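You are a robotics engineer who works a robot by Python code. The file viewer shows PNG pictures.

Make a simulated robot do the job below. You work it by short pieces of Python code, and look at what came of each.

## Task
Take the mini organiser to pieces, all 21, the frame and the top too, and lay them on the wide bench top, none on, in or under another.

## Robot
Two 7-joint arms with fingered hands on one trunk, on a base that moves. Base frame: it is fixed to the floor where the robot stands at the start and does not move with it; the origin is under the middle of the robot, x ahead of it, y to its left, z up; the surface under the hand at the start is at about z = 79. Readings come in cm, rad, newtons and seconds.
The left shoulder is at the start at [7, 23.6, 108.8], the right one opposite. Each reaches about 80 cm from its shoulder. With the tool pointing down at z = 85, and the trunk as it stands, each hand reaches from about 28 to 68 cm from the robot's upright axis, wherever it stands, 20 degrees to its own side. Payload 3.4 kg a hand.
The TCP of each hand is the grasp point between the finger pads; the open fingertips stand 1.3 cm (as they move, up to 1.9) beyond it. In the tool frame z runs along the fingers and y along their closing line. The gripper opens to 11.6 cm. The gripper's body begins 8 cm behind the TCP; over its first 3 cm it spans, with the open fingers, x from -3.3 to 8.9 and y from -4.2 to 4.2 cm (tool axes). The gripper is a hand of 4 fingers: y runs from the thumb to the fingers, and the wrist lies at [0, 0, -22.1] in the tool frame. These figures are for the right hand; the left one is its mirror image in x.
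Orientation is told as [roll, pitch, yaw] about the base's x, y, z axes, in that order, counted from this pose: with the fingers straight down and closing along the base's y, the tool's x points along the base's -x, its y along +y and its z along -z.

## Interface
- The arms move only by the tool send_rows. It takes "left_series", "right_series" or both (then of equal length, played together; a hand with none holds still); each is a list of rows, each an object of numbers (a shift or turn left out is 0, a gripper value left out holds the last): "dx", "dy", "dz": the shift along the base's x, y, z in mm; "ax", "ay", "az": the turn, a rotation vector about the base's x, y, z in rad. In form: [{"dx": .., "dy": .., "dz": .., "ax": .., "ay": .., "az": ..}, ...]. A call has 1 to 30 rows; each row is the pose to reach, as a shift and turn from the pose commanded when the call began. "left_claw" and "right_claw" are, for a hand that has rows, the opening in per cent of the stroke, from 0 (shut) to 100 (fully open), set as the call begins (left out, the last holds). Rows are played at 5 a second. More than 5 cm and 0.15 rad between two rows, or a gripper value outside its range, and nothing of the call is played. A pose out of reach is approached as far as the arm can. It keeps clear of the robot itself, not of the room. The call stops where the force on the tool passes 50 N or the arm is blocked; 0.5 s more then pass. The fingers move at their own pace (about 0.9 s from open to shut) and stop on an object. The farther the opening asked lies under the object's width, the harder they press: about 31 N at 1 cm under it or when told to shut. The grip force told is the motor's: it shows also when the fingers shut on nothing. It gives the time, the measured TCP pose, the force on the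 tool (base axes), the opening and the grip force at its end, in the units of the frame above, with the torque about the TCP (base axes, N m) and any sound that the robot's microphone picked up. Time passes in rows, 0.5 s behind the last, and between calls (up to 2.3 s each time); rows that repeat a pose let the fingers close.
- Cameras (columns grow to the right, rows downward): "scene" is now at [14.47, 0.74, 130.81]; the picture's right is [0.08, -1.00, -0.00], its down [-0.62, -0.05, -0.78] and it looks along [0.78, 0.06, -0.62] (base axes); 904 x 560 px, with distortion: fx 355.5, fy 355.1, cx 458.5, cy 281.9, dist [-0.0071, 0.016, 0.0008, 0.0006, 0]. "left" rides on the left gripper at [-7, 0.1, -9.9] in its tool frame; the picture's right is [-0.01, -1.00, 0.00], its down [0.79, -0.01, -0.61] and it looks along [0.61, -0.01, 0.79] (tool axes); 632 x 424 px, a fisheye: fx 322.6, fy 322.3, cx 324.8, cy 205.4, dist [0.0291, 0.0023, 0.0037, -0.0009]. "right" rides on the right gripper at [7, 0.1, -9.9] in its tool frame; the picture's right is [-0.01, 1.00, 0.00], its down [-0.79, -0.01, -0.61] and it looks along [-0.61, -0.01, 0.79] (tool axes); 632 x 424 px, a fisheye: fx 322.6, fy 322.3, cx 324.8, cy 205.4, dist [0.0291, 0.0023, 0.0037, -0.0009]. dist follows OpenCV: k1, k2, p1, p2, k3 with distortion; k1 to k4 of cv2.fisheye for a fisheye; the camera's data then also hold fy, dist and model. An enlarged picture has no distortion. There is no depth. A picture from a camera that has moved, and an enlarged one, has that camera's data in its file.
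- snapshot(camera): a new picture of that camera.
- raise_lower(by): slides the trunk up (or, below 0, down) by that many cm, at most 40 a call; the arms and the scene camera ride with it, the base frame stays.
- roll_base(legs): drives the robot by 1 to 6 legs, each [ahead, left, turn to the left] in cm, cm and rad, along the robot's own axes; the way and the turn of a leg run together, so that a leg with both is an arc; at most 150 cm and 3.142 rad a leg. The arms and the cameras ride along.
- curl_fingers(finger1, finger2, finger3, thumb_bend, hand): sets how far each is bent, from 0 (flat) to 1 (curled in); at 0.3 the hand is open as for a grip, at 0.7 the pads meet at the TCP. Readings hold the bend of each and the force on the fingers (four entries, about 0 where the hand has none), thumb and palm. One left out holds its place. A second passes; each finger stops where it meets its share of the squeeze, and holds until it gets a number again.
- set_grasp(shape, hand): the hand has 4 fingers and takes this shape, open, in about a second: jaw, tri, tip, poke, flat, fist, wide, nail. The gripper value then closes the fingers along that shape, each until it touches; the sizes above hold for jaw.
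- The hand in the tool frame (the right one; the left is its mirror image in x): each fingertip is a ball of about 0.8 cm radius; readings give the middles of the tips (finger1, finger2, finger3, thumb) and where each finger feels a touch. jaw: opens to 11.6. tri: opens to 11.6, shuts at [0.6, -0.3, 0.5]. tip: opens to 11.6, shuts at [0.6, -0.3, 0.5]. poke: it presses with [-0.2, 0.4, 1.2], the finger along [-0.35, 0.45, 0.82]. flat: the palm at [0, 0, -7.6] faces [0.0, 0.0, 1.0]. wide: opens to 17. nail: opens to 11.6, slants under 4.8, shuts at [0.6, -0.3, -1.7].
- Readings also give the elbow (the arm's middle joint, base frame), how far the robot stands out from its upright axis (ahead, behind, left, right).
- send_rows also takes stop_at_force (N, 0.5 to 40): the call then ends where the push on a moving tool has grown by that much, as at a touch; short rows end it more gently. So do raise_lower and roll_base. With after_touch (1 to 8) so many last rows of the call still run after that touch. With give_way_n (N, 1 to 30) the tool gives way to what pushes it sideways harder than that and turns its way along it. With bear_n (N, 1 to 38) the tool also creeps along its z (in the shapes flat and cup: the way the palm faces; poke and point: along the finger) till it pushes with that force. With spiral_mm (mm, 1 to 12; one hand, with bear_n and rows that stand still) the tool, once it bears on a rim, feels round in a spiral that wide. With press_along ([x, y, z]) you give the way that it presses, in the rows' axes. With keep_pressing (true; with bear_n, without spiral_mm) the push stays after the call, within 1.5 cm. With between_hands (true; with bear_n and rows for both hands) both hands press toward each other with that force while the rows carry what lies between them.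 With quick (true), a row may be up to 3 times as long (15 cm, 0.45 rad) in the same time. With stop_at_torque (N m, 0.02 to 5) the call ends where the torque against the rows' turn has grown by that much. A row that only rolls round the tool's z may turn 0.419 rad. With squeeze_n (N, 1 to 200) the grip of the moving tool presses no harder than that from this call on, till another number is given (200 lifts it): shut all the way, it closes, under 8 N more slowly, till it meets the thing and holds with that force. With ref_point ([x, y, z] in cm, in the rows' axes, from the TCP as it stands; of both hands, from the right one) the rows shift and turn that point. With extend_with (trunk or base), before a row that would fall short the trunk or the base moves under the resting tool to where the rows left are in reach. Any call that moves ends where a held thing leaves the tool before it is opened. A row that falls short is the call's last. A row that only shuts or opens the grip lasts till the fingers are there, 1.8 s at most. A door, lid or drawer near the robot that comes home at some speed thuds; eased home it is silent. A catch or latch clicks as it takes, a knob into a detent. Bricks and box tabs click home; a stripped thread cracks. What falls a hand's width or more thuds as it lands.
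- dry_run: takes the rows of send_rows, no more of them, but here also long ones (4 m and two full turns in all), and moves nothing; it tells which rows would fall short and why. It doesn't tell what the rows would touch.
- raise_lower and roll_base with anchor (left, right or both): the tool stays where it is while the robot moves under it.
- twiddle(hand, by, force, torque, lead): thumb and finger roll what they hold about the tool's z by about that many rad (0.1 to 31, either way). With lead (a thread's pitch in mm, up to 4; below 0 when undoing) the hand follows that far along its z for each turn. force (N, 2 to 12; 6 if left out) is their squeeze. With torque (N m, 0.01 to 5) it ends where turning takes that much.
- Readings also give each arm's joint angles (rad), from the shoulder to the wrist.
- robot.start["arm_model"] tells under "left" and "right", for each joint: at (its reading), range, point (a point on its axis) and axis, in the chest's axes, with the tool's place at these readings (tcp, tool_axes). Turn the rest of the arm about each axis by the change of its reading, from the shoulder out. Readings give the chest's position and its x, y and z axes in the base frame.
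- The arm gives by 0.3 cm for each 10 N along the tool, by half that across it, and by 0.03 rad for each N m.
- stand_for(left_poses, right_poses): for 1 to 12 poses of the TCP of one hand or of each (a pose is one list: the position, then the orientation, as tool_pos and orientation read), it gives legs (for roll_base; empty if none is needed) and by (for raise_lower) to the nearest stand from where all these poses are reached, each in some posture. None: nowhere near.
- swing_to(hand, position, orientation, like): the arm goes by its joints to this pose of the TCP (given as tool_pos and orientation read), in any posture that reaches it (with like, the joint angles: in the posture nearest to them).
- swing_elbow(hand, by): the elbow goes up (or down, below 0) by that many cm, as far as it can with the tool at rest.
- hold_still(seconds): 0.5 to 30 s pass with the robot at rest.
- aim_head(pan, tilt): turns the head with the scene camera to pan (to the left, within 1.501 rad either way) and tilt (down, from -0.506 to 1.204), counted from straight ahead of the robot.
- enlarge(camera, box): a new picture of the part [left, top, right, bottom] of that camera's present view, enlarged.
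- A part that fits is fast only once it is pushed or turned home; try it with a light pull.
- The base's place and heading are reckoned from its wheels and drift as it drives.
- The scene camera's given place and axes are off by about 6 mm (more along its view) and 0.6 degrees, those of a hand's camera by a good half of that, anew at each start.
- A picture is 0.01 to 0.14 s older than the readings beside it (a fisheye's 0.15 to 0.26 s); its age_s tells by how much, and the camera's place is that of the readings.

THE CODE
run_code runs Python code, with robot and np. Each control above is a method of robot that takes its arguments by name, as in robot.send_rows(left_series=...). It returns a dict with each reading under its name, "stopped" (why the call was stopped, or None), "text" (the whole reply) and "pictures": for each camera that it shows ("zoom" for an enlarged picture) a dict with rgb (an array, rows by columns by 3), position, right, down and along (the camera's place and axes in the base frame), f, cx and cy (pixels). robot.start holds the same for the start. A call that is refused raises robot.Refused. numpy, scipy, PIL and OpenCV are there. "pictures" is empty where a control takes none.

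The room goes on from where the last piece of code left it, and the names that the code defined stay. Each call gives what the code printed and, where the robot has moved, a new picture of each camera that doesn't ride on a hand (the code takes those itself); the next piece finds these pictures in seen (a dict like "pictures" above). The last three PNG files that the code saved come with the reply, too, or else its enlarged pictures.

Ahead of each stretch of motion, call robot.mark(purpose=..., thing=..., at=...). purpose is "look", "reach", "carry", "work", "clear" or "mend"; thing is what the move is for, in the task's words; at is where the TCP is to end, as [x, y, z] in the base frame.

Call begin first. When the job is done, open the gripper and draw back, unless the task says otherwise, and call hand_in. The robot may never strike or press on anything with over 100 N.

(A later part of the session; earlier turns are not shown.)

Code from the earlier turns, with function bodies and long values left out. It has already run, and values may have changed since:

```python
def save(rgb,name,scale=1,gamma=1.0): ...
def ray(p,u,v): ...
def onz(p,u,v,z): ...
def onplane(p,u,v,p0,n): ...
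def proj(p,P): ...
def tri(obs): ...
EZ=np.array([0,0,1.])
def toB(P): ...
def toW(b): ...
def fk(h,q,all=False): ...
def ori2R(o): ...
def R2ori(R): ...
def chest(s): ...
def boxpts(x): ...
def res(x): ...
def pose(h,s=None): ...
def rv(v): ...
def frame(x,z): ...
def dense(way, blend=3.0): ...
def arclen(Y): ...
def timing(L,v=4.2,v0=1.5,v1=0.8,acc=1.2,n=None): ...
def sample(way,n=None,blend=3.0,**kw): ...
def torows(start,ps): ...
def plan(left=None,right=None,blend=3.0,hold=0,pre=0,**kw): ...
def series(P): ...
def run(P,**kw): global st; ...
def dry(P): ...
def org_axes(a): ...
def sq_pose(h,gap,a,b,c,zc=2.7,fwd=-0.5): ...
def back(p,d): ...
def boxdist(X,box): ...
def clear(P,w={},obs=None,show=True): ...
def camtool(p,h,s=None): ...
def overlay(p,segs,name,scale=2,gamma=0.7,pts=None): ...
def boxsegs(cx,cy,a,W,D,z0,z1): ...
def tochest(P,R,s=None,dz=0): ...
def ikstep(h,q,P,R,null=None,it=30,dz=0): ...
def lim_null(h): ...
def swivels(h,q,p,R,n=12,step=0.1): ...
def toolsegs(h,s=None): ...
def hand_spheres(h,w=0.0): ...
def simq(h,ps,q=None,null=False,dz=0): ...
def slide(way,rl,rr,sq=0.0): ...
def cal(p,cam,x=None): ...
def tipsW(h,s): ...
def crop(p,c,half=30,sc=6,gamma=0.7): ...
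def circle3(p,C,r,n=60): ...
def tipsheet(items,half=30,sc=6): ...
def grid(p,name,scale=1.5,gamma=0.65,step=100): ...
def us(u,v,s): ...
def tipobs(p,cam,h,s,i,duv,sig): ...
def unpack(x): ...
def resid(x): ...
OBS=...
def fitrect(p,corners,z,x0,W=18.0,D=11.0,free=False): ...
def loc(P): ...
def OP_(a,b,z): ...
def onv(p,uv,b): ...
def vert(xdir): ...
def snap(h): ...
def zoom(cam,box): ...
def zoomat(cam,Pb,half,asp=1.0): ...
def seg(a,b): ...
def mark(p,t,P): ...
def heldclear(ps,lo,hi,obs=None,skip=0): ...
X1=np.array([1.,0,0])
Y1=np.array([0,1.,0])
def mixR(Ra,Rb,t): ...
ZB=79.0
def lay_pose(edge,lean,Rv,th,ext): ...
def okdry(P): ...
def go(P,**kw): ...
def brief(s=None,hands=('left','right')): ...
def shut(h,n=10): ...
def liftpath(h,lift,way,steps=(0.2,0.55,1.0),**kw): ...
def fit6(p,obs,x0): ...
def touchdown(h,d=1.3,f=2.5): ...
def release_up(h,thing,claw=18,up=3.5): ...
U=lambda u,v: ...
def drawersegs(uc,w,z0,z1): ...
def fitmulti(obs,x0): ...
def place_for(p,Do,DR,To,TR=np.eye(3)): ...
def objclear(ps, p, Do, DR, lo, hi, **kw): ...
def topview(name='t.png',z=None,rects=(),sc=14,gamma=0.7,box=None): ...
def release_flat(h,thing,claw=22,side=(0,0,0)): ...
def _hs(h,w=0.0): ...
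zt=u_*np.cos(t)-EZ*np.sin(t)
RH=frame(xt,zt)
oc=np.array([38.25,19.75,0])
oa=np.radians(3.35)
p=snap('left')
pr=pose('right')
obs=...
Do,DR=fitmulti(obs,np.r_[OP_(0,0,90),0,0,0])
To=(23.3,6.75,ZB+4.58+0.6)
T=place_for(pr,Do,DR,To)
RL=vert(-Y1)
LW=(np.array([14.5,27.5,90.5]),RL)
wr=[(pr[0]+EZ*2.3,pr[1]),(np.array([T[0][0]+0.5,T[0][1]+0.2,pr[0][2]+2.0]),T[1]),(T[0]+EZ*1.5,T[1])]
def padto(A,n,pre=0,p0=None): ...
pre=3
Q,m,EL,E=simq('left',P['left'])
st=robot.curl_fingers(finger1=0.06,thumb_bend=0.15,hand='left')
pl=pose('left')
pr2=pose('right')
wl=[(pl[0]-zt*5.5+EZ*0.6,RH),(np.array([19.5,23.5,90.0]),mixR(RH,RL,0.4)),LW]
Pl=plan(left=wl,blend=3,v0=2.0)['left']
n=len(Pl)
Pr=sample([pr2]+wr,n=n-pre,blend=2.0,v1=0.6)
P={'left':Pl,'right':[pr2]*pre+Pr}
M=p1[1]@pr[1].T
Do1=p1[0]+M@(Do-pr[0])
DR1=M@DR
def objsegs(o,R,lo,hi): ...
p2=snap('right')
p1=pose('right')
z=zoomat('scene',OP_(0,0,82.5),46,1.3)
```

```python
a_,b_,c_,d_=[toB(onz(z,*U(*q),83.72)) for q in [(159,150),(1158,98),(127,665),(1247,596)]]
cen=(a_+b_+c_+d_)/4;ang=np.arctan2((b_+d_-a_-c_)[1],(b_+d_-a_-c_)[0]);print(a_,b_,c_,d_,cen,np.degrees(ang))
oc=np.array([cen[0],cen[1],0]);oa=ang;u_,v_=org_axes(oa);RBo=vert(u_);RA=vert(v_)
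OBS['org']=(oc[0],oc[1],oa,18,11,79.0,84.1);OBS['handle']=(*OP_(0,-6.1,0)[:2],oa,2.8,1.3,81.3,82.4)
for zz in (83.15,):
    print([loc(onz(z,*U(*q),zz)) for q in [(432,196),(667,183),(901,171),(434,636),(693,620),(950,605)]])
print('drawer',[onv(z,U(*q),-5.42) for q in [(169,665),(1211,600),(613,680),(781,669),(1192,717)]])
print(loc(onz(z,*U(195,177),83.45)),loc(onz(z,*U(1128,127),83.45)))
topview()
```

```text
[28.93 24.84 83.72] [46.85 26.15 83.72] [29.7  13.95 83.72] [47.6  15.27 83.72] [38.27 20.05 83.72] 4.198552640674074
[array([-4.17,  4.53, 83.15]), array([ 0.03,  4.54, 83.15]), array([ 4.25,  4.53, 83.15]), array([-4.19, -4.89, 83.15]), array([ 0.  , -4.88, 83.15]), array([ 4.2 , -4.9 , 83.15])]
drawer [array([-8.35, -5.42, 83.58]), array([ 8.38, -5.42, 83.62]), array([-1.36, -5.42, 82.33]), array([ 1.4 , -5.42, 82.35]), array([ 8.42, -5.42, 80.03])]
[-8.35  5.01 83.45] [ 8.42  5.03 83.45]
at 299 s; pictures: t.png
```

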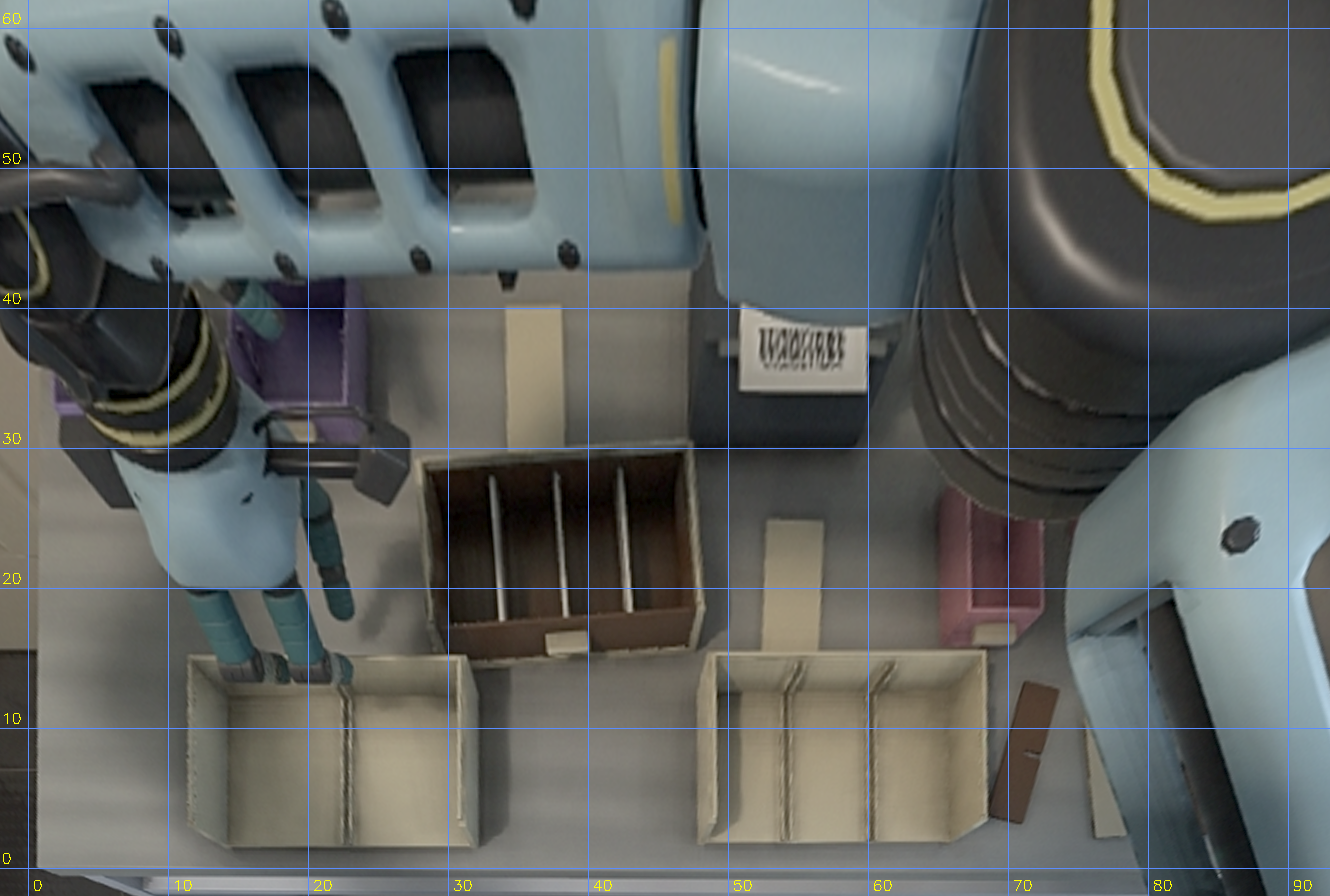

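```python
pr=pose('right')
G=OP_(0.0,-0.28,82.6);ext=82.6-79.95
Ls=[lay_pose((40,e,0),(0,-1,0),vert(X1),np.radians(38),ext) for e in (11.9,6.2)]
for L in Ls:
    way=[pr,(G+EZ*5,RA),(G,RA),(G+EZ*6,RA),(L[0]+EZ*7,L[1]),L]
    ps=sample(way,blend=0.5)
    Q,m,EL,E=simq('right',ps);print(L[0],'margin',m.min(0),'err',np.abs(E).max(),'qend',Q[-1],EL[-1]);clear({'right':[L]},{'right':2})
    dry({'right':way[1:]+[(L[0]+np.array([0,-3.2,4.2]),L[1])]})
```

```text
[40.   10.27 81.33] margin [0.95 0.06 0.5  0.26 0.69 0.57 0.73] err 0.001002605340500348 qend [ 1.88  0.07 -2.07  2.2  -2.17  1.4   2.28] [ 64.09   6.12 114.87]
clear {'right:bench': (-0.26, 0), 'right:org': (1.47, 0), 'right:st3': (2.97, 0), 'right:handle': (0.22, 0), 'right:st2': (4.6, 0), 'hands': (19.4, 0)}
DRY 6 rows: every row is in reach
right fingertips at the last pose, as now bent (base frame): [[61.3, -23.6, 84.1], [59.9, -20.0, 84.0], [62.8, -18.9, 86.4], [64.2, -22.3, 86.4]]
[40.    4.57 81.33] margin [0.93 0.06 0.52 0.15 0.75 0.5  0.53] err 0.0014053850929204733 qend [ 1.92 -0.05 -2.04  2.31 -2.11  1.47  2.47] [ 60.6    5.53 115.86]
clear {'right:bench': (-0.26, 0), 'right:st3': (3.98, 0), 'right:handle': (5.91, 0), 'right:st2': (4.86, 0), 'hands': (23.6, 0)}
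DRY 6 rows: right hand would fall short: row 6 (row 6: the arm would meet the robot's body; short by 2.7 cm and 0.0 rad; the last pose is in reach with the trunk moved by 15.0 cm; with extend_with the robot looks for a place from which the rows are in reach)
right fingertips at the last pose, as now bent (base frame): [[56.0, -25.6, 84.1], [54.5, -22.1, 84.0], [57.5, -21.0, 86.4], [58.9, -24.4, 86.4]]
at 299 s; pictures: scene
```

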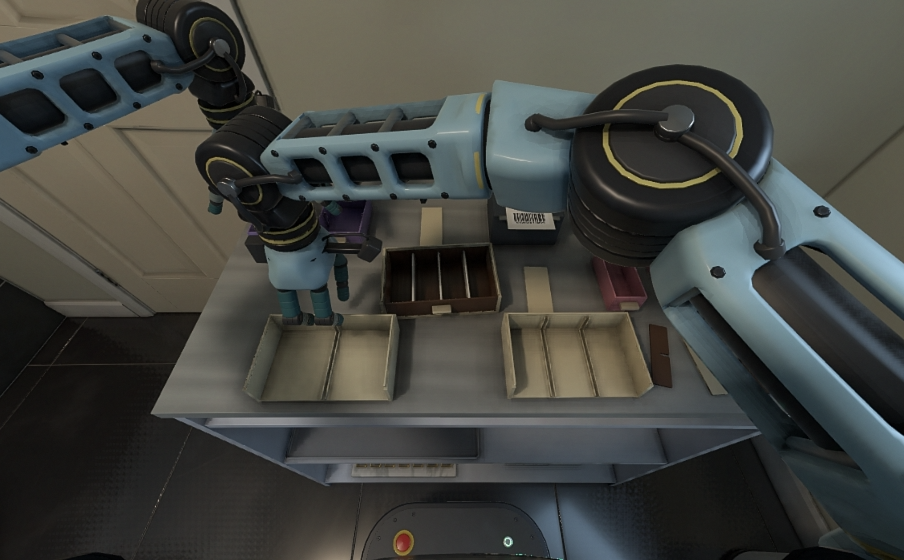

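```python
pl=pose('left');pr=pose('right')
Rg=vert(-v_);G=OP_(-4.19,-0.28,82.72)
RP=(np.array([72,-2,93.]),vert(X1))
wr=[(pr[0]+np.array([5,-1.5,4.5]),mixR(pr[1],RP[1],0.5)),RP]
wl=[(G+EZ*6+np.array([-5,2,0]),Rg),(G+EZ*4,Rg)]
Pr=plan(right=wr,blend=3,v0=2.0)['right'];n=len(Pr);pre=4
Pl=sample([pl]+wl,n=n-pre,blend=3,v1=0.8)
P={'left':[pl]*pre+Pl,'right':Pr};print(n)
clear(P,{'left':2,'right':2.3});dry(P)
Q,m,EL,E=simq('right',P['right']);print(Q[-1],m.min(0),EL[-1],EL[:,0].max(),E.max())
ext=82.72-79.95
Ls=[lay_pose((e,y,0),(-1,0,0),vert(-Y1),np.radians(33),ext) for e,y in ((26.5,20.3),(19.9,20.3),(44.6,7.0))]
for L in Ls:
    way=[pl,(G+EZ*5,Rg),(G,Rg),(G+EZ*6,Rg),(L[0]+EZ*7,L[1]),L]
    Q,m,EL,E=simq('left',sample(way,blend=0.5));print(L[0],'margin',m.min(0),'err',np.abs(E).max(),'qend',Q[-1],EL[-1])
    clear({'left':[L,(L[0]+np.array([-1.2,0,0.3]),L[1]),(L[0]+np.array([-2.4,0,1.8]),L[1]),(L[0]+np.array([-3.2,0,4.2]),L[1])],'right':[RP]*4},{'left':1.7})
```

```text
15
clear {'left:org': (1.17, 14), 'left:purple2': (5.88, 6), 'left:handle': (4.29, 14), 'left:st2': (4.81, 14), 'right:org': (3.81, 0), 'right:st2': (2.9, 0), 'hands': (8.8, 0)}
DRY 15 rows: right hand would fall short: row 11, 12, 13, 14, 15 (row 11: joint 4 at its end (1 is at the shoulder); short by 3.7 cm and 0.0 rad; the last pose is in reach with the trunk moved by -5.0 cm; with extend_with the robot looks for a place from which the rows are in reach)
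left fingertips at the last pose, as now bent (base frame): [[68.9, -2.7, 87.6], [65.5, -4.2, 87.7], [73.1, -20.1, 87.7], [76.1, -17.6, 87.0]]
right fingertips at the last pose, as now bent (base frame): [[63.9, -56.9, 92.6], [62.5, -53.4, 92.6], [66.2, -51.9, 92.5], [67.5, -55.4, 92.5]]
[ 2.34  1.81 -1.94  2.6  -1.32  1.91  0.87] [ 0.63  0.12  0.59 -0.09  1.54  0.1   1.47] [ 91.87 -22.51 104.47] 92.12956052101956 0.0026560624453873406
[24.99 20.3  81.55] margin [1.22 0.87 0.84 0.72 1.36 0.41 1.99] err 0.0008707813151079982 qend [ 1.38  1.03 -1.56  1.73 -1.21  1.09 -1.01] [ -4.53  -4.29 104.61]
clear {'left:bench': (0.15, 0), 'left:org': (1.4, 0), 'left:purple2': (5.22, 0), 'left:st2': (5.05, 0), 'hands': (45.5, 0)}
[18.39 20.3  81.55] margin [1.22 0.87 0.84 0.71 1.36 0.41 1.8 ] err 0.0008737639676684447 qend [ 1.39  1.15 -1.57  1.67 -1.12  1.15 -1.2 ] [ -6.34  -6.96 105.22]
clear {'left:bench': (0.15, 0), 'left:purple1': (5.22, 0), 'left:purple2': (5.94, 0), 'left:st2': (5.16, 0), 'hands': (51.2, 0)}
[43.09  7.   81.55] margin [1.22 0.87 0.84 0.29 1.14 0.41 2.07] err 0.0012505829425562321 qend [ 1.42  0.73 -1.69  2.19 -1.73  0.89 -0.12] [  1.33   1.44 104.07]
clear {'left:bench': (0.15, 0), 'left:org': (3.67, 0), 'left:st3': (1.92, 0), 'left:handle': (3.24, 0), 'left:st2': (1.68, 2), 'hands': (24.9, 0)}
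at 299 s; pictures: scene
```

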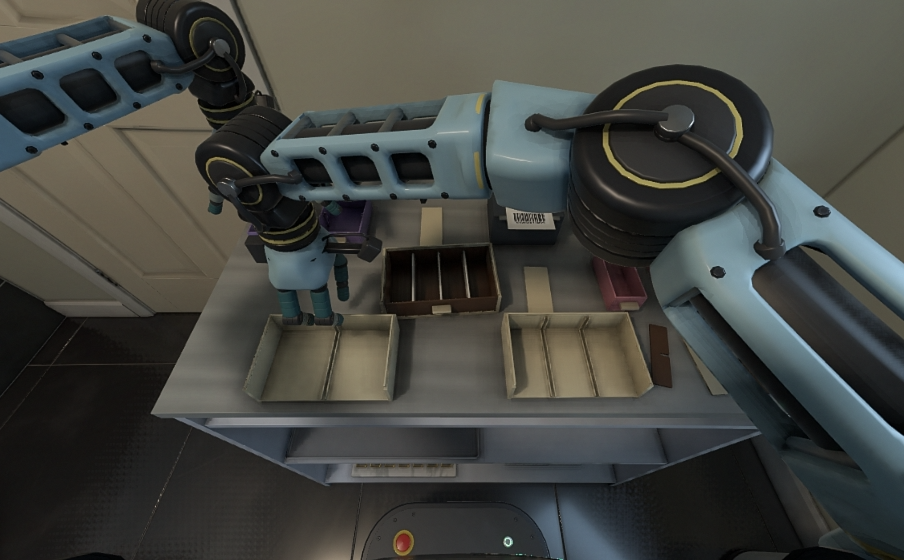

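```python
RP=(np.array([65,10,93.]),vert(X1))
wr=[(pr[0]+np.array([5,-1.0,4.5]),mixR(pr[1],RP[1],0.5)),RP]
Pr=plan(right=wr,blend=3,v0=2.0)['right'];n=len(Pr);pre=3
Pl=sample([pl]+wl,n=n-pre,blend=3,v1=0.8)
P={'left':[pl]*pre+Pl,'right':Pr};print(n)
c=clear(P,{'left':2,'right':2.3})
Q,m,EL,E=simq('right',P['right']);print(Q[-1],m.min(0),EL[-1],EL[:,0].max(),E.max())
assert c['hands'][0]>6 and EL[:,0].max()<90
mark('reach','left divider of the brown drawer',G)
go(P,left_claw=10)
print(st['left_shape'])
DS=[seg((uu+d,-5.15,83.05),(uu+d,4.6,83.05)) for uu in (-4.19,0.01,4.22) for d in (-0.12,0.12)]
p=snap('left');overlay(p,DS,'a.png',scale=2,pts=tipsW('left',st))
```

```text
13
clear {'left:org': (1.17, 12), 'left:purple2': (5.9, 4), 'left:handle': (4.29, 12), 'left:st2': (4.81, 12), 'right:org': (3.8, 0), 'right:st2': (2.9, 0), 'hands': (8.7, 0)}
[ 2.2   1.17 -2.    2.2  -1.29  1.56  0.98] [0.77 0.12 0.57 0.31 1.58 0.45 1.56] [ 88.75  -9.1  114.68] 88.74917594632278 0.002765213713011753
t 303.3 stopped: None chest z 108.02
  left P [34.16 19.52 86.83] z [ 0.  0. -1.] x [ 0.07 -1.   -0.  ] F [ 0.13 -0.48  1.1 ] T [-0.02 -0.01  0.  ] w 1.69 ff [0.0, 0.0, 0.0, 0.0, 0.0, 0.0]
     q [ 1.71  0.49 -1.7   1.68 -1.46  1.49 -0.33] elbow [  7.43   4.46 111.15] touch None
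  right P [65.02 10.15 93.  ] z [-0. -0. -1.] x [ 1.   -0.01 -0.  ] F [-0.64  0.57 -0.1 ] T [0.   0.01 0.  ] w 2.34 ff [0.0, 0.0, 0.1, 0.0, 0.0, 0.0]
     q [ 2.21  1.17 -2.    2.21 -1.28  1.56  0.99] elbow [ 88.81  -9.2  114.85] touch None
wide
at 303 s; pictures: scene, a.png
```

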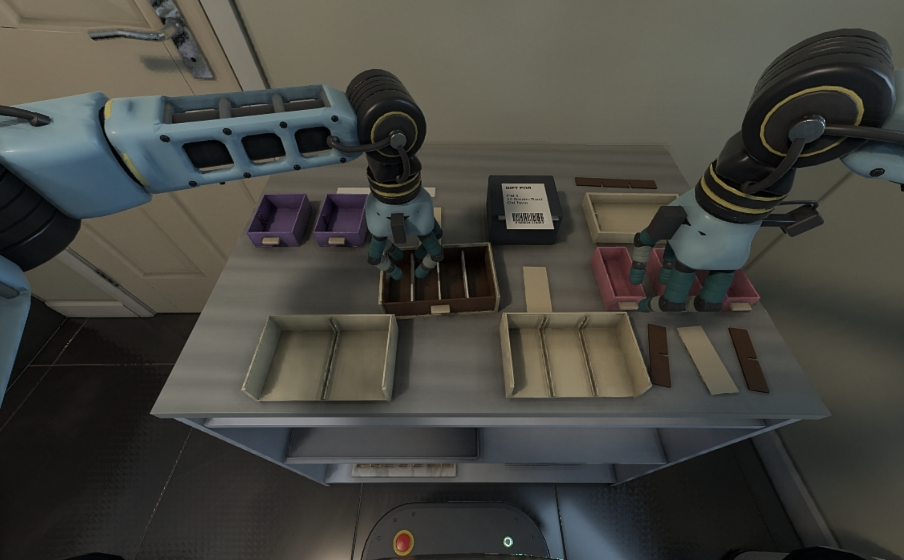

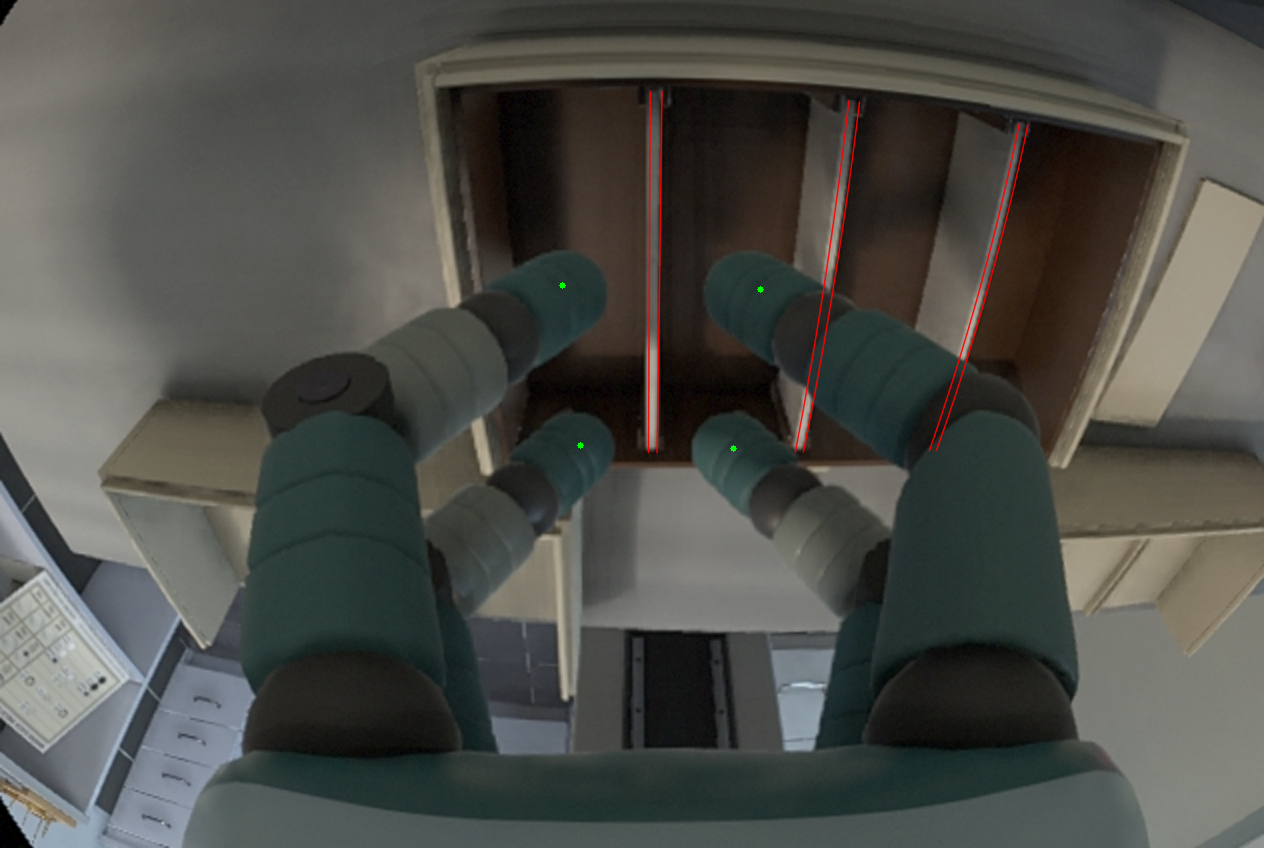

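```python
def take_div(uu,name):
    G=OP_(uu,-0.28,82.66);pl=pose('left')
    run({'left':[(pl[0]+(G-pl[0])*t,mixR(pl[1],Rg,t)) for t in (0.27,0.55,0.82,1.0)]},stop_at_force=5)
    assert st['stopped'] is None
    shut('left',10)
    assert min(np.array(st['left_finger forces'])[[0,1,2,4]])>2
def carry_div(edge,name):
    global L,ext
    pl=pose('left');ext=pl[0][2]-79.95
    L=lay_pose((*edge,0),(-1,0,0),vert(-Y1),np.radians(33),ext)
    d=L[0]-pl[0];d[2]=0;d/=np.linalg.norm(d)
    way=[(pl[0]+EZ*6.2+d*2.2,mixR(pl[1],L[1],0.1)),(np.array([L[0][0],L[0][1],pl[0][2]+5.9]),mixR(pl[1],L[1],0.8)),(L[0]+EZ*3,L[1]),(L[0]+EZ*0.55,L[1])]
    P=liftpath('left',5.5,way,steps=(0.08,0.3,0.65,1.0),blend=2.0)
    a=heldclear(P['left'],(-4.9,-0.15,-0.4),(4.9,0.15,ext),skip=3);b=clear({'left':P['left'][3:]},{'left':0.3})
    assert min(v[0] for k,v in a.items() if k!='bench')>0.9 and min(v[0] for k,v in b.items() if 'bench' not in k)>0.9
    mark('carry',name,L[0]);go(P)
    p=snap('left');p1=pose('left')
    cs=[(-4.9,0,-0.35),(4.9,0,-0.35),(4.9,0,ext),(-4.9,0,ext)]
    overlay(p,[(toW(p1[0]+p1[1]@np.array(cs[i])),toW(p1[0]+p1[1]@np.array(cs[(i+1)%4]))) for i in range(4)],'a.png',scale=2)
take_div(-4.2,'left divider of the brown drawer')
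carry_div((26.5,20.3),'left divider of the brown drawer')
```

```text
t 305.5 stopped: None chest z 108.02
  left P [33.97 19.32 82.56] z [-0. -0. -1.] x [ 0.08 -1.    0.  ] F [-0.18 -0.47 -0.5 ] T [ 0.01 -0.01 -0.03] w 1.69 ff [0.1, 0.1, 0.1, 0.0, 0.0, 0.0]
     q [ 1.64  0.48 -1.75  1.67 -1.52  1.42 -0.31] elbow [  7.42   4.84 109.04] touch None
t 306.7 stopped: None chest z 108.02
  left P [33.98 19.33 82.54] z [ 0. -0. -1.] x [ 0.08 -1.    0.  ] F [ 0.11 -0.26  0.9 ] T [-0.01 -0.01 -0.02] w 0.0 ff [8.4, 8.6, 8.2, 0.0, 8.9, 0.1]
     q [ 1.64  0.48 -1.75  1.67 -1.52  1.42 -0.31] elbow [  7.42   4.84 109.04] touch [[-1.93, 0.16, 0.42], [1.93, 0.09, 0.47], [1.92, -0.1, 0.46], [-1.89, -0.08, 0.45]]
held clear {'bench': (0.7, 12.0), 'org': (1.34, 3.0), 'purple2': (4.02, 12.0), 'handle': (4.12, 3.0), 'st2': (2.98, 3.5)}
clear {'left:bench': (0.93, 9), 'left:org': (1.89, 9), 'left:purple2': (5.6, 9), 'left:handle': (5.4, 0), 'left:st2': (5.05, 9), 'hands': (21.7, 0)}
t 309.9 stopped: None chest z 107.86
  left P [25.11 20.42 81.98] z [ 0.54 -0.   -0.84] x [ 0. -1.  0.] F [0.33 0.3  0.3 ] T [-0.02  0.01  0.  ] w 0.0 ff [9.4, 9.2, 9.2, 0.0, 9.4, 0.1]
     q [ 1.37  1.03 -1.54  1.75 -1.22  1.1  -0.99] elbow [ -4.46  -4.43 104.86] touch [[-1.84, 0.23, 0.34], [1.88, 0.09, 0.46], [1.92, -0.1, 0.34], [-1.89, -0.07, 0.38]]
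at 310 s; pictures: scene, a.png
```

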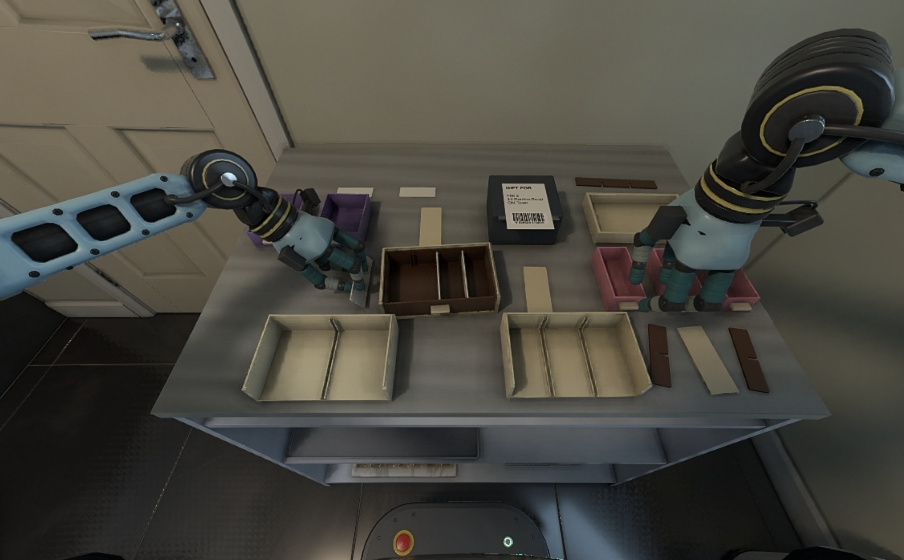

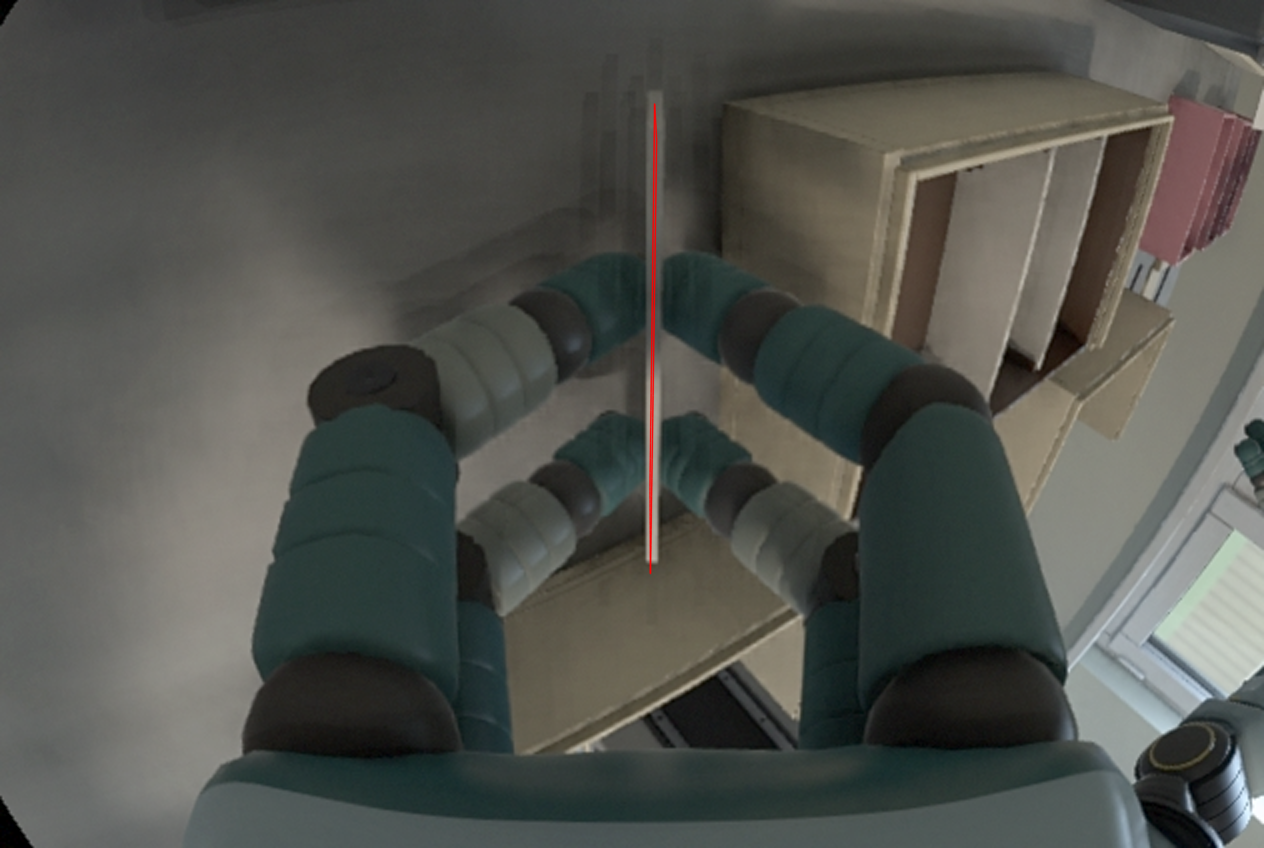

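```python
touchdown('left',pose('left')[0][2]-81.45,2.0)
release_flat('left','left divider of the brown drawer',claw=9)
p=snap('left');overlay(p,[],'a.png',scale=2)
topview()
```

```text
t 311.0 stopped: None chest z 107.86
  left P [25.2  20.24 81.41] z [ 0.54 -0.   -0.84] x [ 0. -1.  0.] F [-0.54 -0.54  1.4 ] T [0.03 0.01 0.  ] w 0.0 ff [9.2, 9.8, 9.7, 0.0, 9.2, 0.0]
     q [ 1.36  1.03 -1.54  1.75 -1.23  1.09 -1.  ] elbow [ -4.59  -4.2  104.44] touch [[-1.9, 0.15, 0.4], [1.87, 0.02, 0.39], [1.9, -0.05, 0.43], [-1.87, -0.05, 0.42]]
touch height 2.4099999999999966
clear {'left:bench': (0.27, 0), 'left:org': (1.48, 0), 'left:purple2': (5.16, 0), 'left:st2': (4.97, 0), 'hands': (35.6, 0)}
t 313.0 stopped: None chest z 107.76
  left P [22.08 20.41 85.56] z [ 0.54 -0.   -0.84] x [ 0. -1.  0.] F [0.13 0.06 0.1 ] T [ 0.01  0.01 -0.03] w 1.57 ff [0.0, 0.1, 0.0, 0.0, 0.0, 0.0]
     q [ 1.45  1.11 -1.53  1.75 -1.15  1.19 -1.04] elbow [ -5.65  -5.91 106.56] touch None
at 313 s; pictures: scene, a.png, t.png
```

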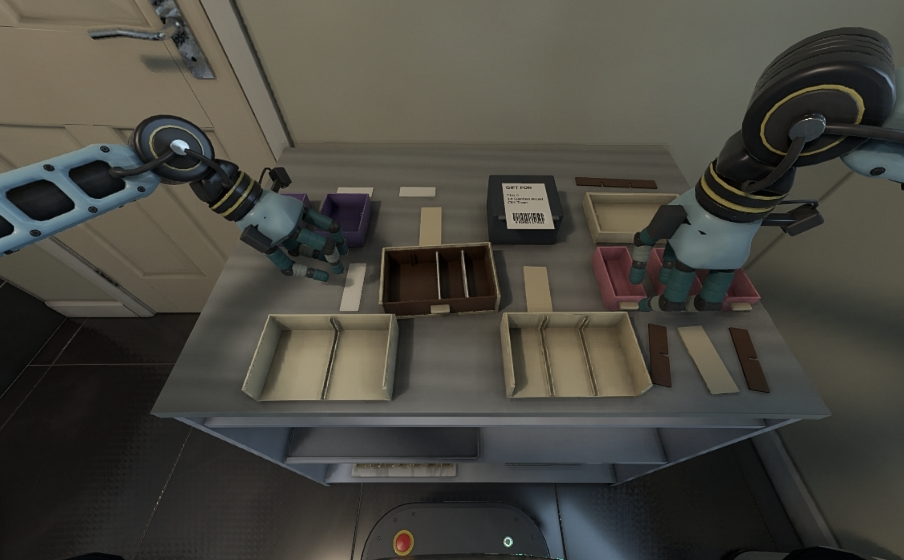

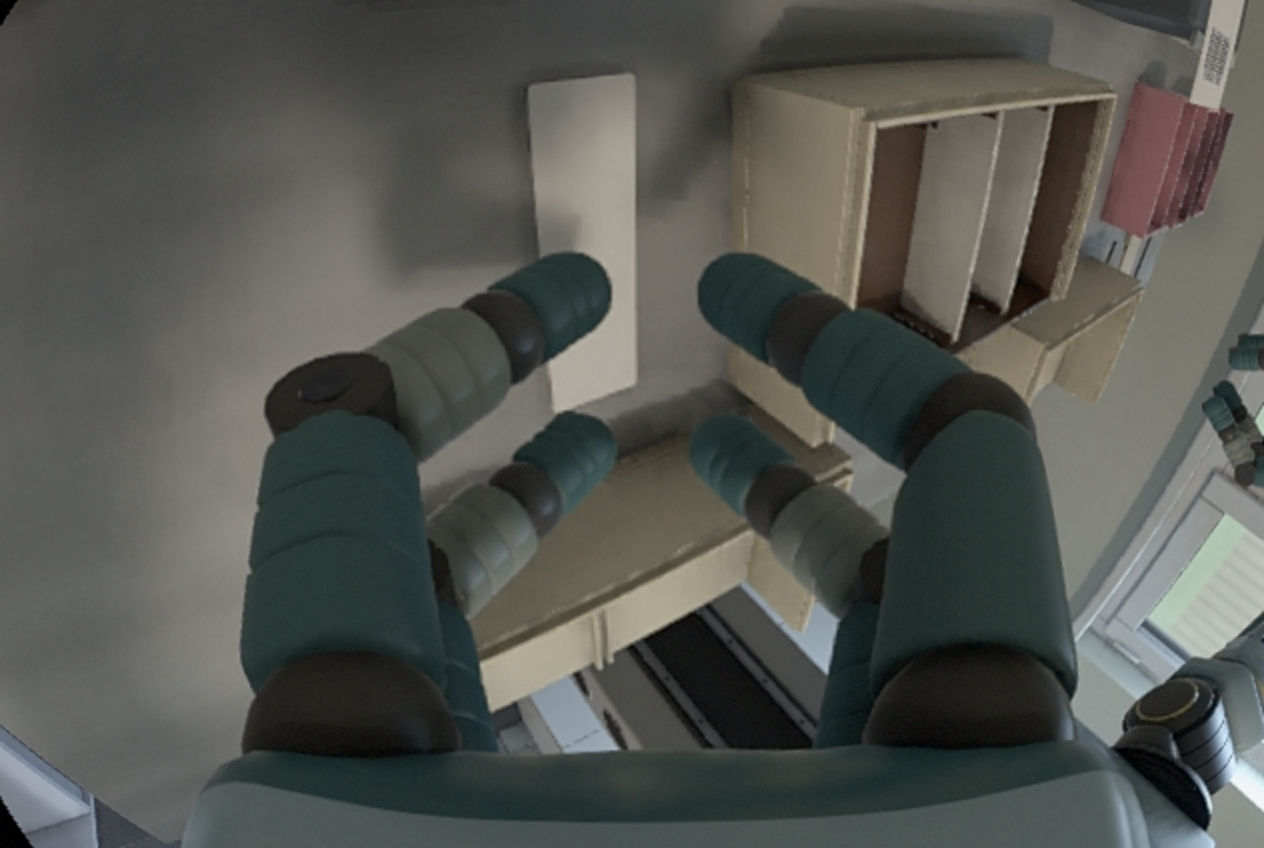

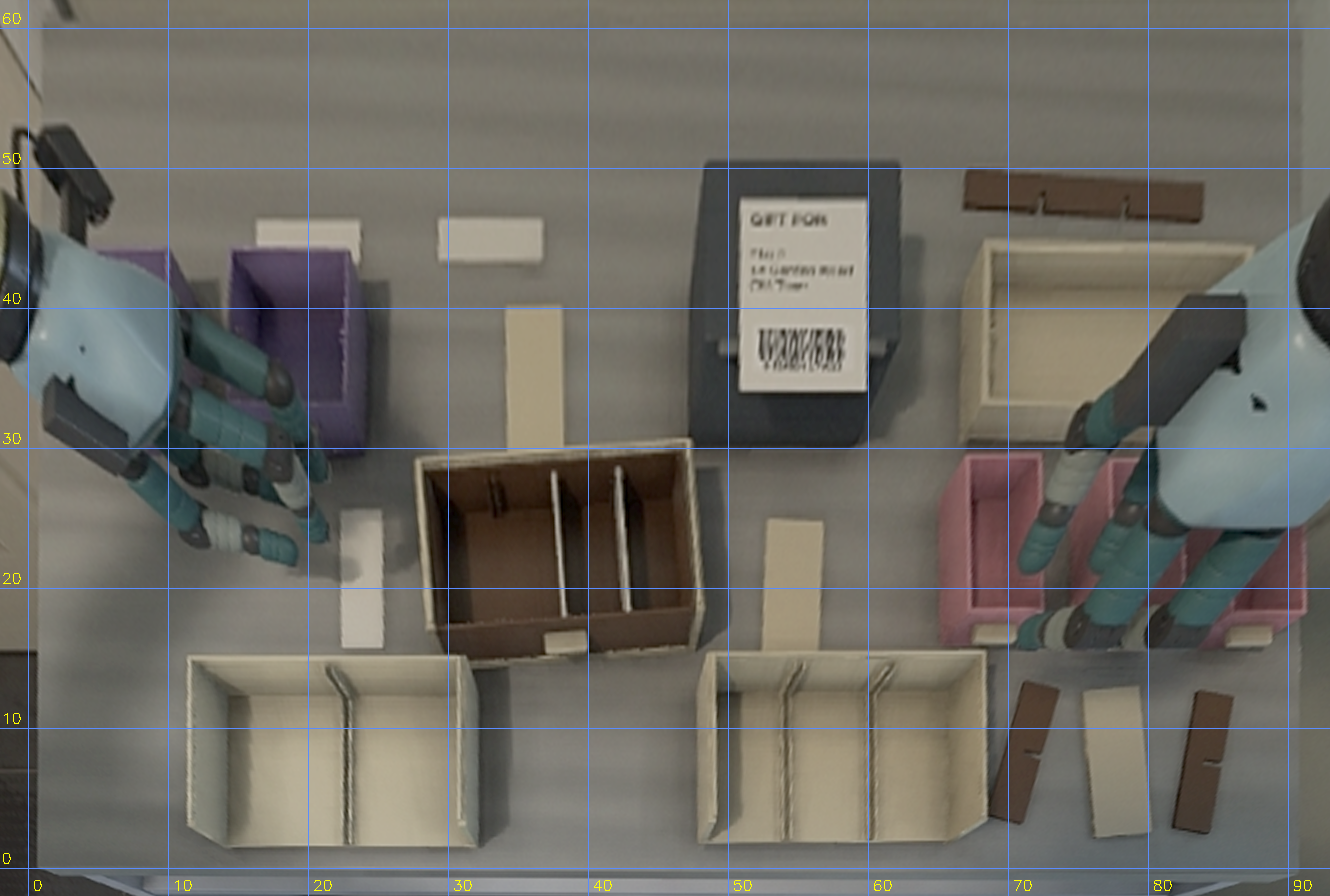

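```python
OBS['bd1']=(23.8,20.6,0,3.1,9.8,79.0,79.3)
oc=oc+np.array([-0.12,0,0])
def reach_div(uu,name):
    G=OP_(uu,-0.2,82.66);pl=pose('left')
    w=[(pl[0]+(G-pl[0])*np.array([0.3,0.3,0])+EZ*(88.6-pl[0][2]),mixR(pl[1],Rg,0.4)),(G+EZ*5.6+(pl[0]-G)*np.array([0.15,0.15,0]),mixR(pl[1],Rg,0.92)),(G+EZ*3.9,Rg)]
    P=plan(left=w,blend=2.5,v1=0.8);c=clear(P,{'left':1.7})
    assert min(v[0] for v in c.values())>0.8
    mark('reach',name,G);go(P)
    DS=[seg((x+d,-5.1,83.05),(x+d,4.7,83.05)) for x in (0.01,4.22) for d in (-0.12,0.12)]
    p=snap('left');overlay(p,DS,'a.png',scale=2,pts=tipsW('left',st))
reach_div(0.01,'centre divider of the brown drawer')
```

```text
clear {'left:bench': (4.98, 0), 'left:org': (1.01, 7), 'left:handle': (4.17, 7), 'left:st2': (5.48, 0), 'left:bd1': (4.69, 0), 'hands': (18.2, 7)}
t 315.7 stopped: None chest z 108.02
  left P [38.11 19.81 86.69] z [-0. -0. -1.] x [ 0.07 -1.   -0.  ] F [-1.13  0.12  0.  ] T [ 0.01 -0.    0.01] w 1.61 ff [0.0, 0.1, 0.1, 0.0, 0.1, 0.0]
     q [ 1.69  0.35 -1.69  1.56 -1.46  1.5  -0.3 ] elbow [ 10.95   6.19 111.11] touch None
at 316 s; pictures: scene, a.png
```

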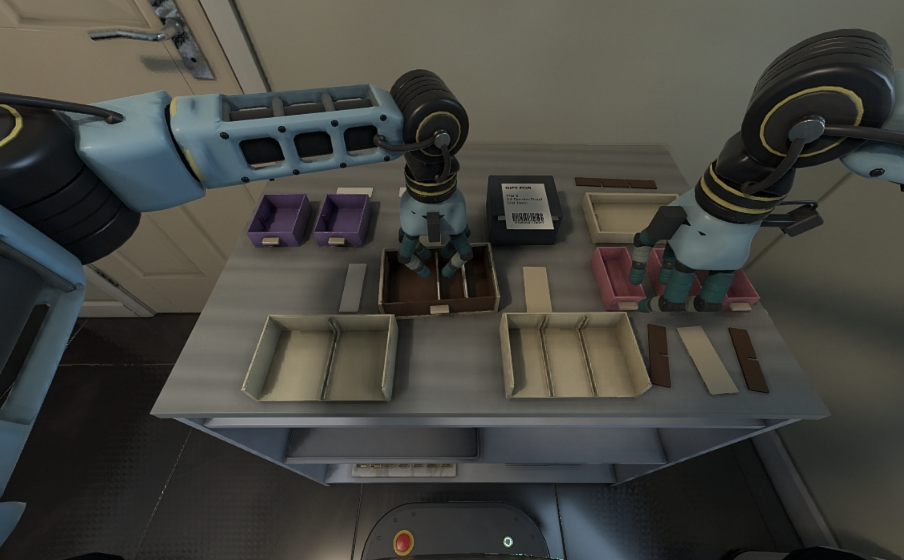

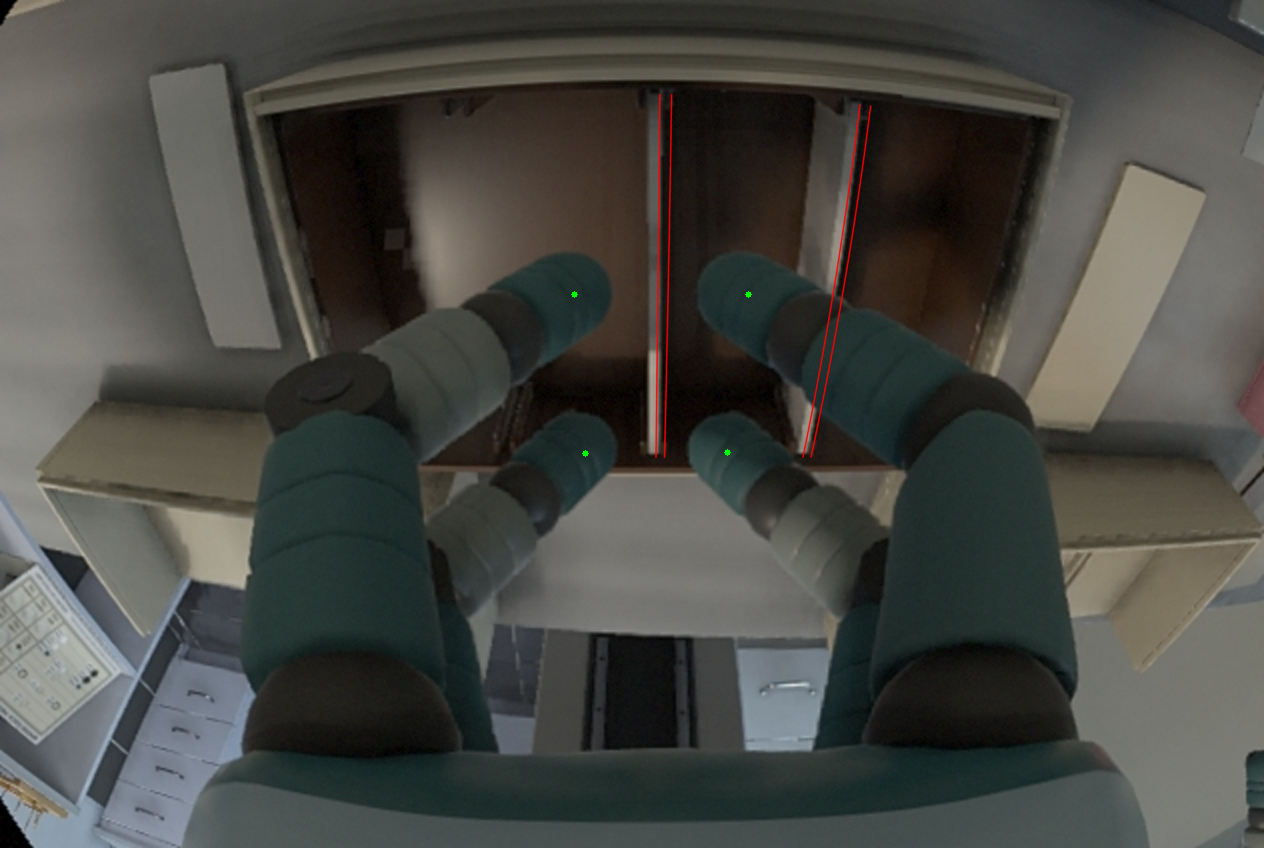

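```python
oc=oc-u_*0.15
take_div(0.0,'centre divider of the brown drawer')
carry_div((20.5,20.5),'centre divider of the brown drawer')
```

```text
t 317.7 stopped: None chest z 108.02
  left P [38.   19.87 82.74] z [-0.01 -0.   -1.  ] x [ 0.07 -1.    0.  ] F [-0.52  0.31  0.2 ] T [-0.01 -0.01 -0.02] w 1.61 ff [0.0, 0.0, 0.1, 0.0, 0.1, 0.1]
     q [ 1.63  0.34 -1.73  1.56 -1.52  1.44 -0.29] elbow [ 10.97   5.92 109.25] touch None
t 319.0 stopped: None chest z 108.02
  left P [38.   19.88 82.75] z [-0. -0. -1.] x [ 0.07 -1.    0.  ] F [0.02 0.32 0.4 ] T [-0.02  0.02 -0.01] w 0.0 ff [3.5, 4.8, 4.3, 0.0, 4.9, 0.0]
     q [ 1.63  0.34 -1.73  1.56 -1.52  1.44 -0.3 ] elbow [ 10.82   6.06 108.96] touch [[-1.9, 0.09, 0.39], [1.91, 0.01, 0.54], [1.95, -0.28, 0.46], [-1.84, -0.22, 0.37]]
held clear {'bench': (0.7, 13.0), 'org': (1.35, 3.0), 'purple2': (3.8, 10.5), 'handle': (3.07, 3.0), 'st2': (3.35, 11.5), 'bd1': (1.72, 13.0)}
clear {'left:bench': (1.1, 10), 'left:org': (2.69, 0), 'left:purple1': (5.77, 10), 'left:purple2': (5.86, 10), 'left:handle': (5.49, 0), 'left:st2': (5.3, 9), 'left:bd1': (2.71, 10), 'hands': (18.1, 0)}
t 323.0 stopped: None chest z 108.25
  left P [18.94 20.36 82.06] z [ 0.55 -0.   -0.84] x [ 0.01 -1.    0.01] F [ 0.84 -0.33  0.  ] T [-0.02 -0.02 -0.03] w 0.0 ff [8.7, 8.9, 8.7, 0.0, 8.8, 0.0]
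     q [ 1.35  1.15 -1.52  1.69 -1.14  1.16 -1.17] elbow [ -6.52  -7.32 105.11] touch [[-1.9, 0.12, 0.35], [1.81, -0.05, 0.48], [1.9, -0.18, 0.35], [-1.92, -0.14, 0.38]]
at 323 s; pictures: scene, a.png
```

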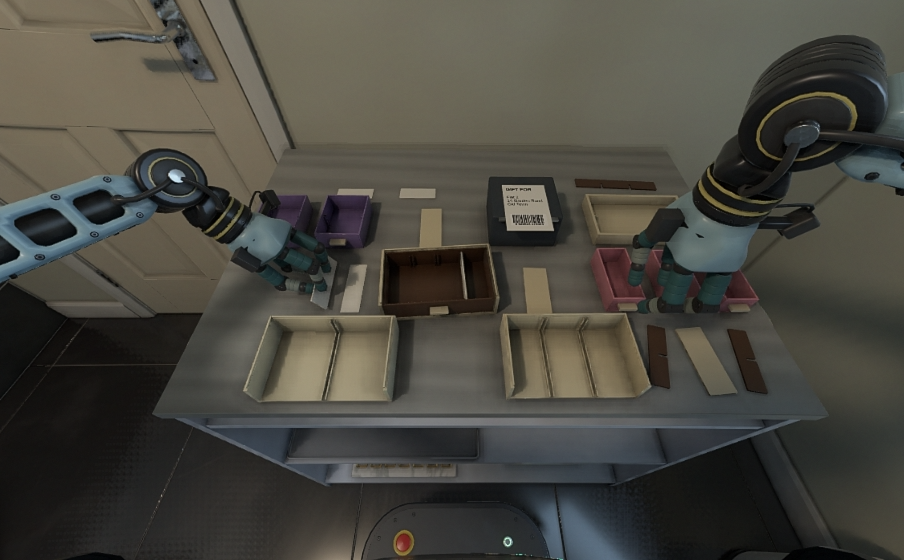

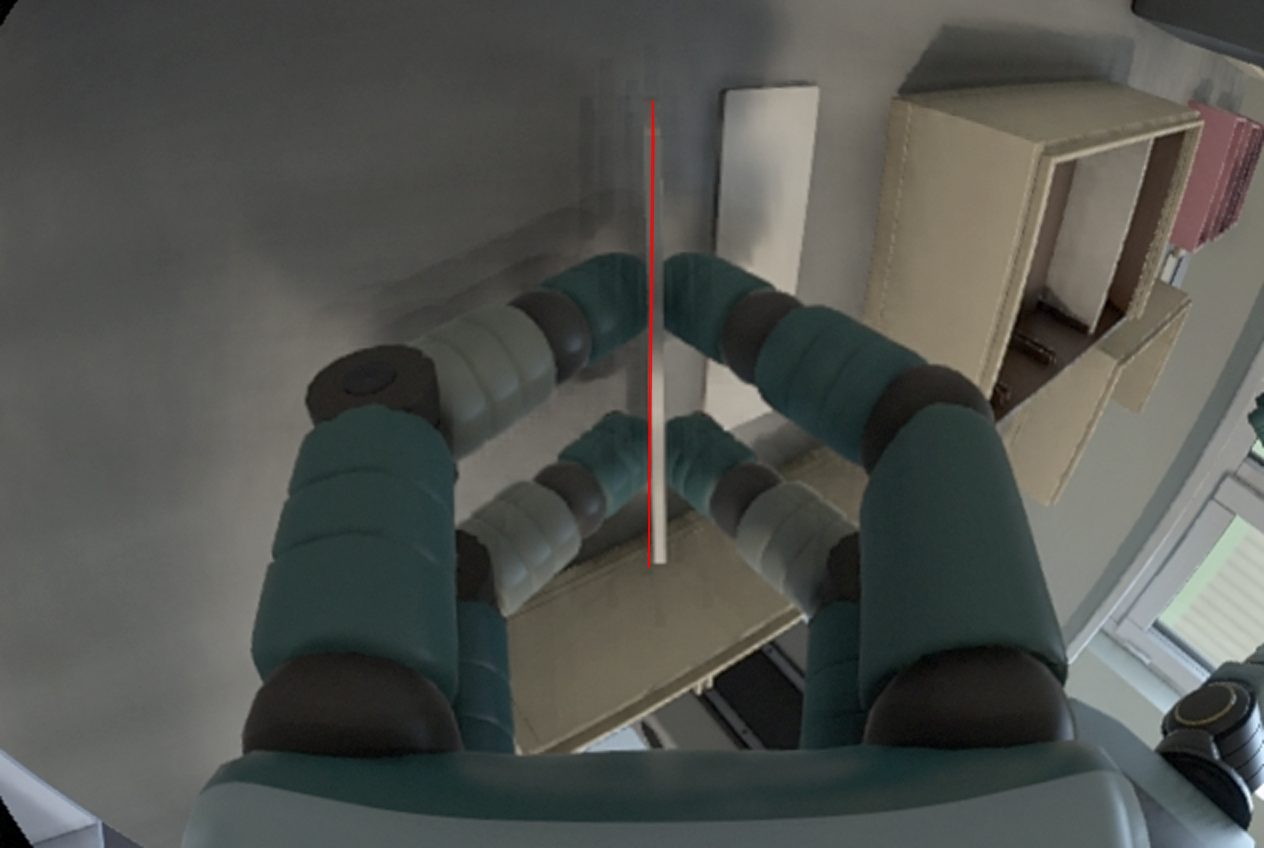

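```python
touchdown('left',pose('left')[0][2]-81.5,2.0)
release_flat('left','centre divider of the brown drawer',claw=9)
p=snap('left');overlay(p,[],'b.png',scale=2)
assert max(st['left_finger forces'])<0.5
OBS['bd2']=(17.8,20.6,0,3.1,9.8,79.0,79.3)
reach_div(4.22,'right divider of the brown drawer')
topview()
```

```text
t 324.1 stopped: None chest z 108.25
  left P [18.87 20.29 81.5 ] z [ 0.55 -0.   -0.84] x [ 0.01 -1.    0.01] F [ 0.54 -0.54  0.4 ] T [ 0.    0.   -0.02] w 0.0 ff [8.7, 8.9, 8.7, 0.0, 8.9, 0.0]
     q [ 1.33  1.14 -1.52  1.68 -1.15  1.15 -1.18] elbow [ -6.14  -7.12 105.32] touch [[-1.99, 0.11, 0.36], [1.8, -0.07, 0.41], [1.82, -0.25, 0.4], [-1.91, -0.12, 0.33]]
touch height 2.5
clear {'left:bench': (0.35, 0), 'left:purple1': (5.22, 0), 'left:purple2': (5.77, 0), 'left:st2': (5.07, 0), 'left:bd1': (2.33, 0), 'hands': (41.3, 0)}
t 325.4 stopped: None chest z 108.25
  left P [15.7  20.39 85.74] z [ 0.55 -0.   -0.84] x [ 0.01 -1.    0.01] F [ 0.58 -0.44  0.3 ] T [0.03 0.03 0.  ] w 1.37 ff [0.0, 0.0, 0.1, 0.1, 0.0, 0.1]
     q [ 1.39  1.21 -1.47  1.66 -1.1   1.28 -1.2 ] elbow [ -6.88  -8.24 106.27] touch None
clear {'left:bench': (5.0, 0), 'left:label': (4.34, 9), 'left:org': (1.01, 9), 'left:handle': (4.23, 9), 'left:st2': (5.48, 0), 'left:bd2': (4.7, 0), 'hands': (14.6, 9)}
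t 328.5 stopped: None chest z 107.61
  left P [42.53 20.26 86.44] z [-0.  0. -1.] x [ 0.07 -1.   -0.  ] F [ 0.63  0.51 -0.3 ] T [ 0.02  0.02 -0.01] w 1.41 ff [0.0, 0.0, 0.1, 0.0, 0.0, 0.0]
     q [ 1.68  0.19 -1.67  1.42 -1.46  1.51 -0.29] elbow [ 15.     6.49 110.53] touch None
at 329 s; pictures: scene, b.png, a.png, t.png
```

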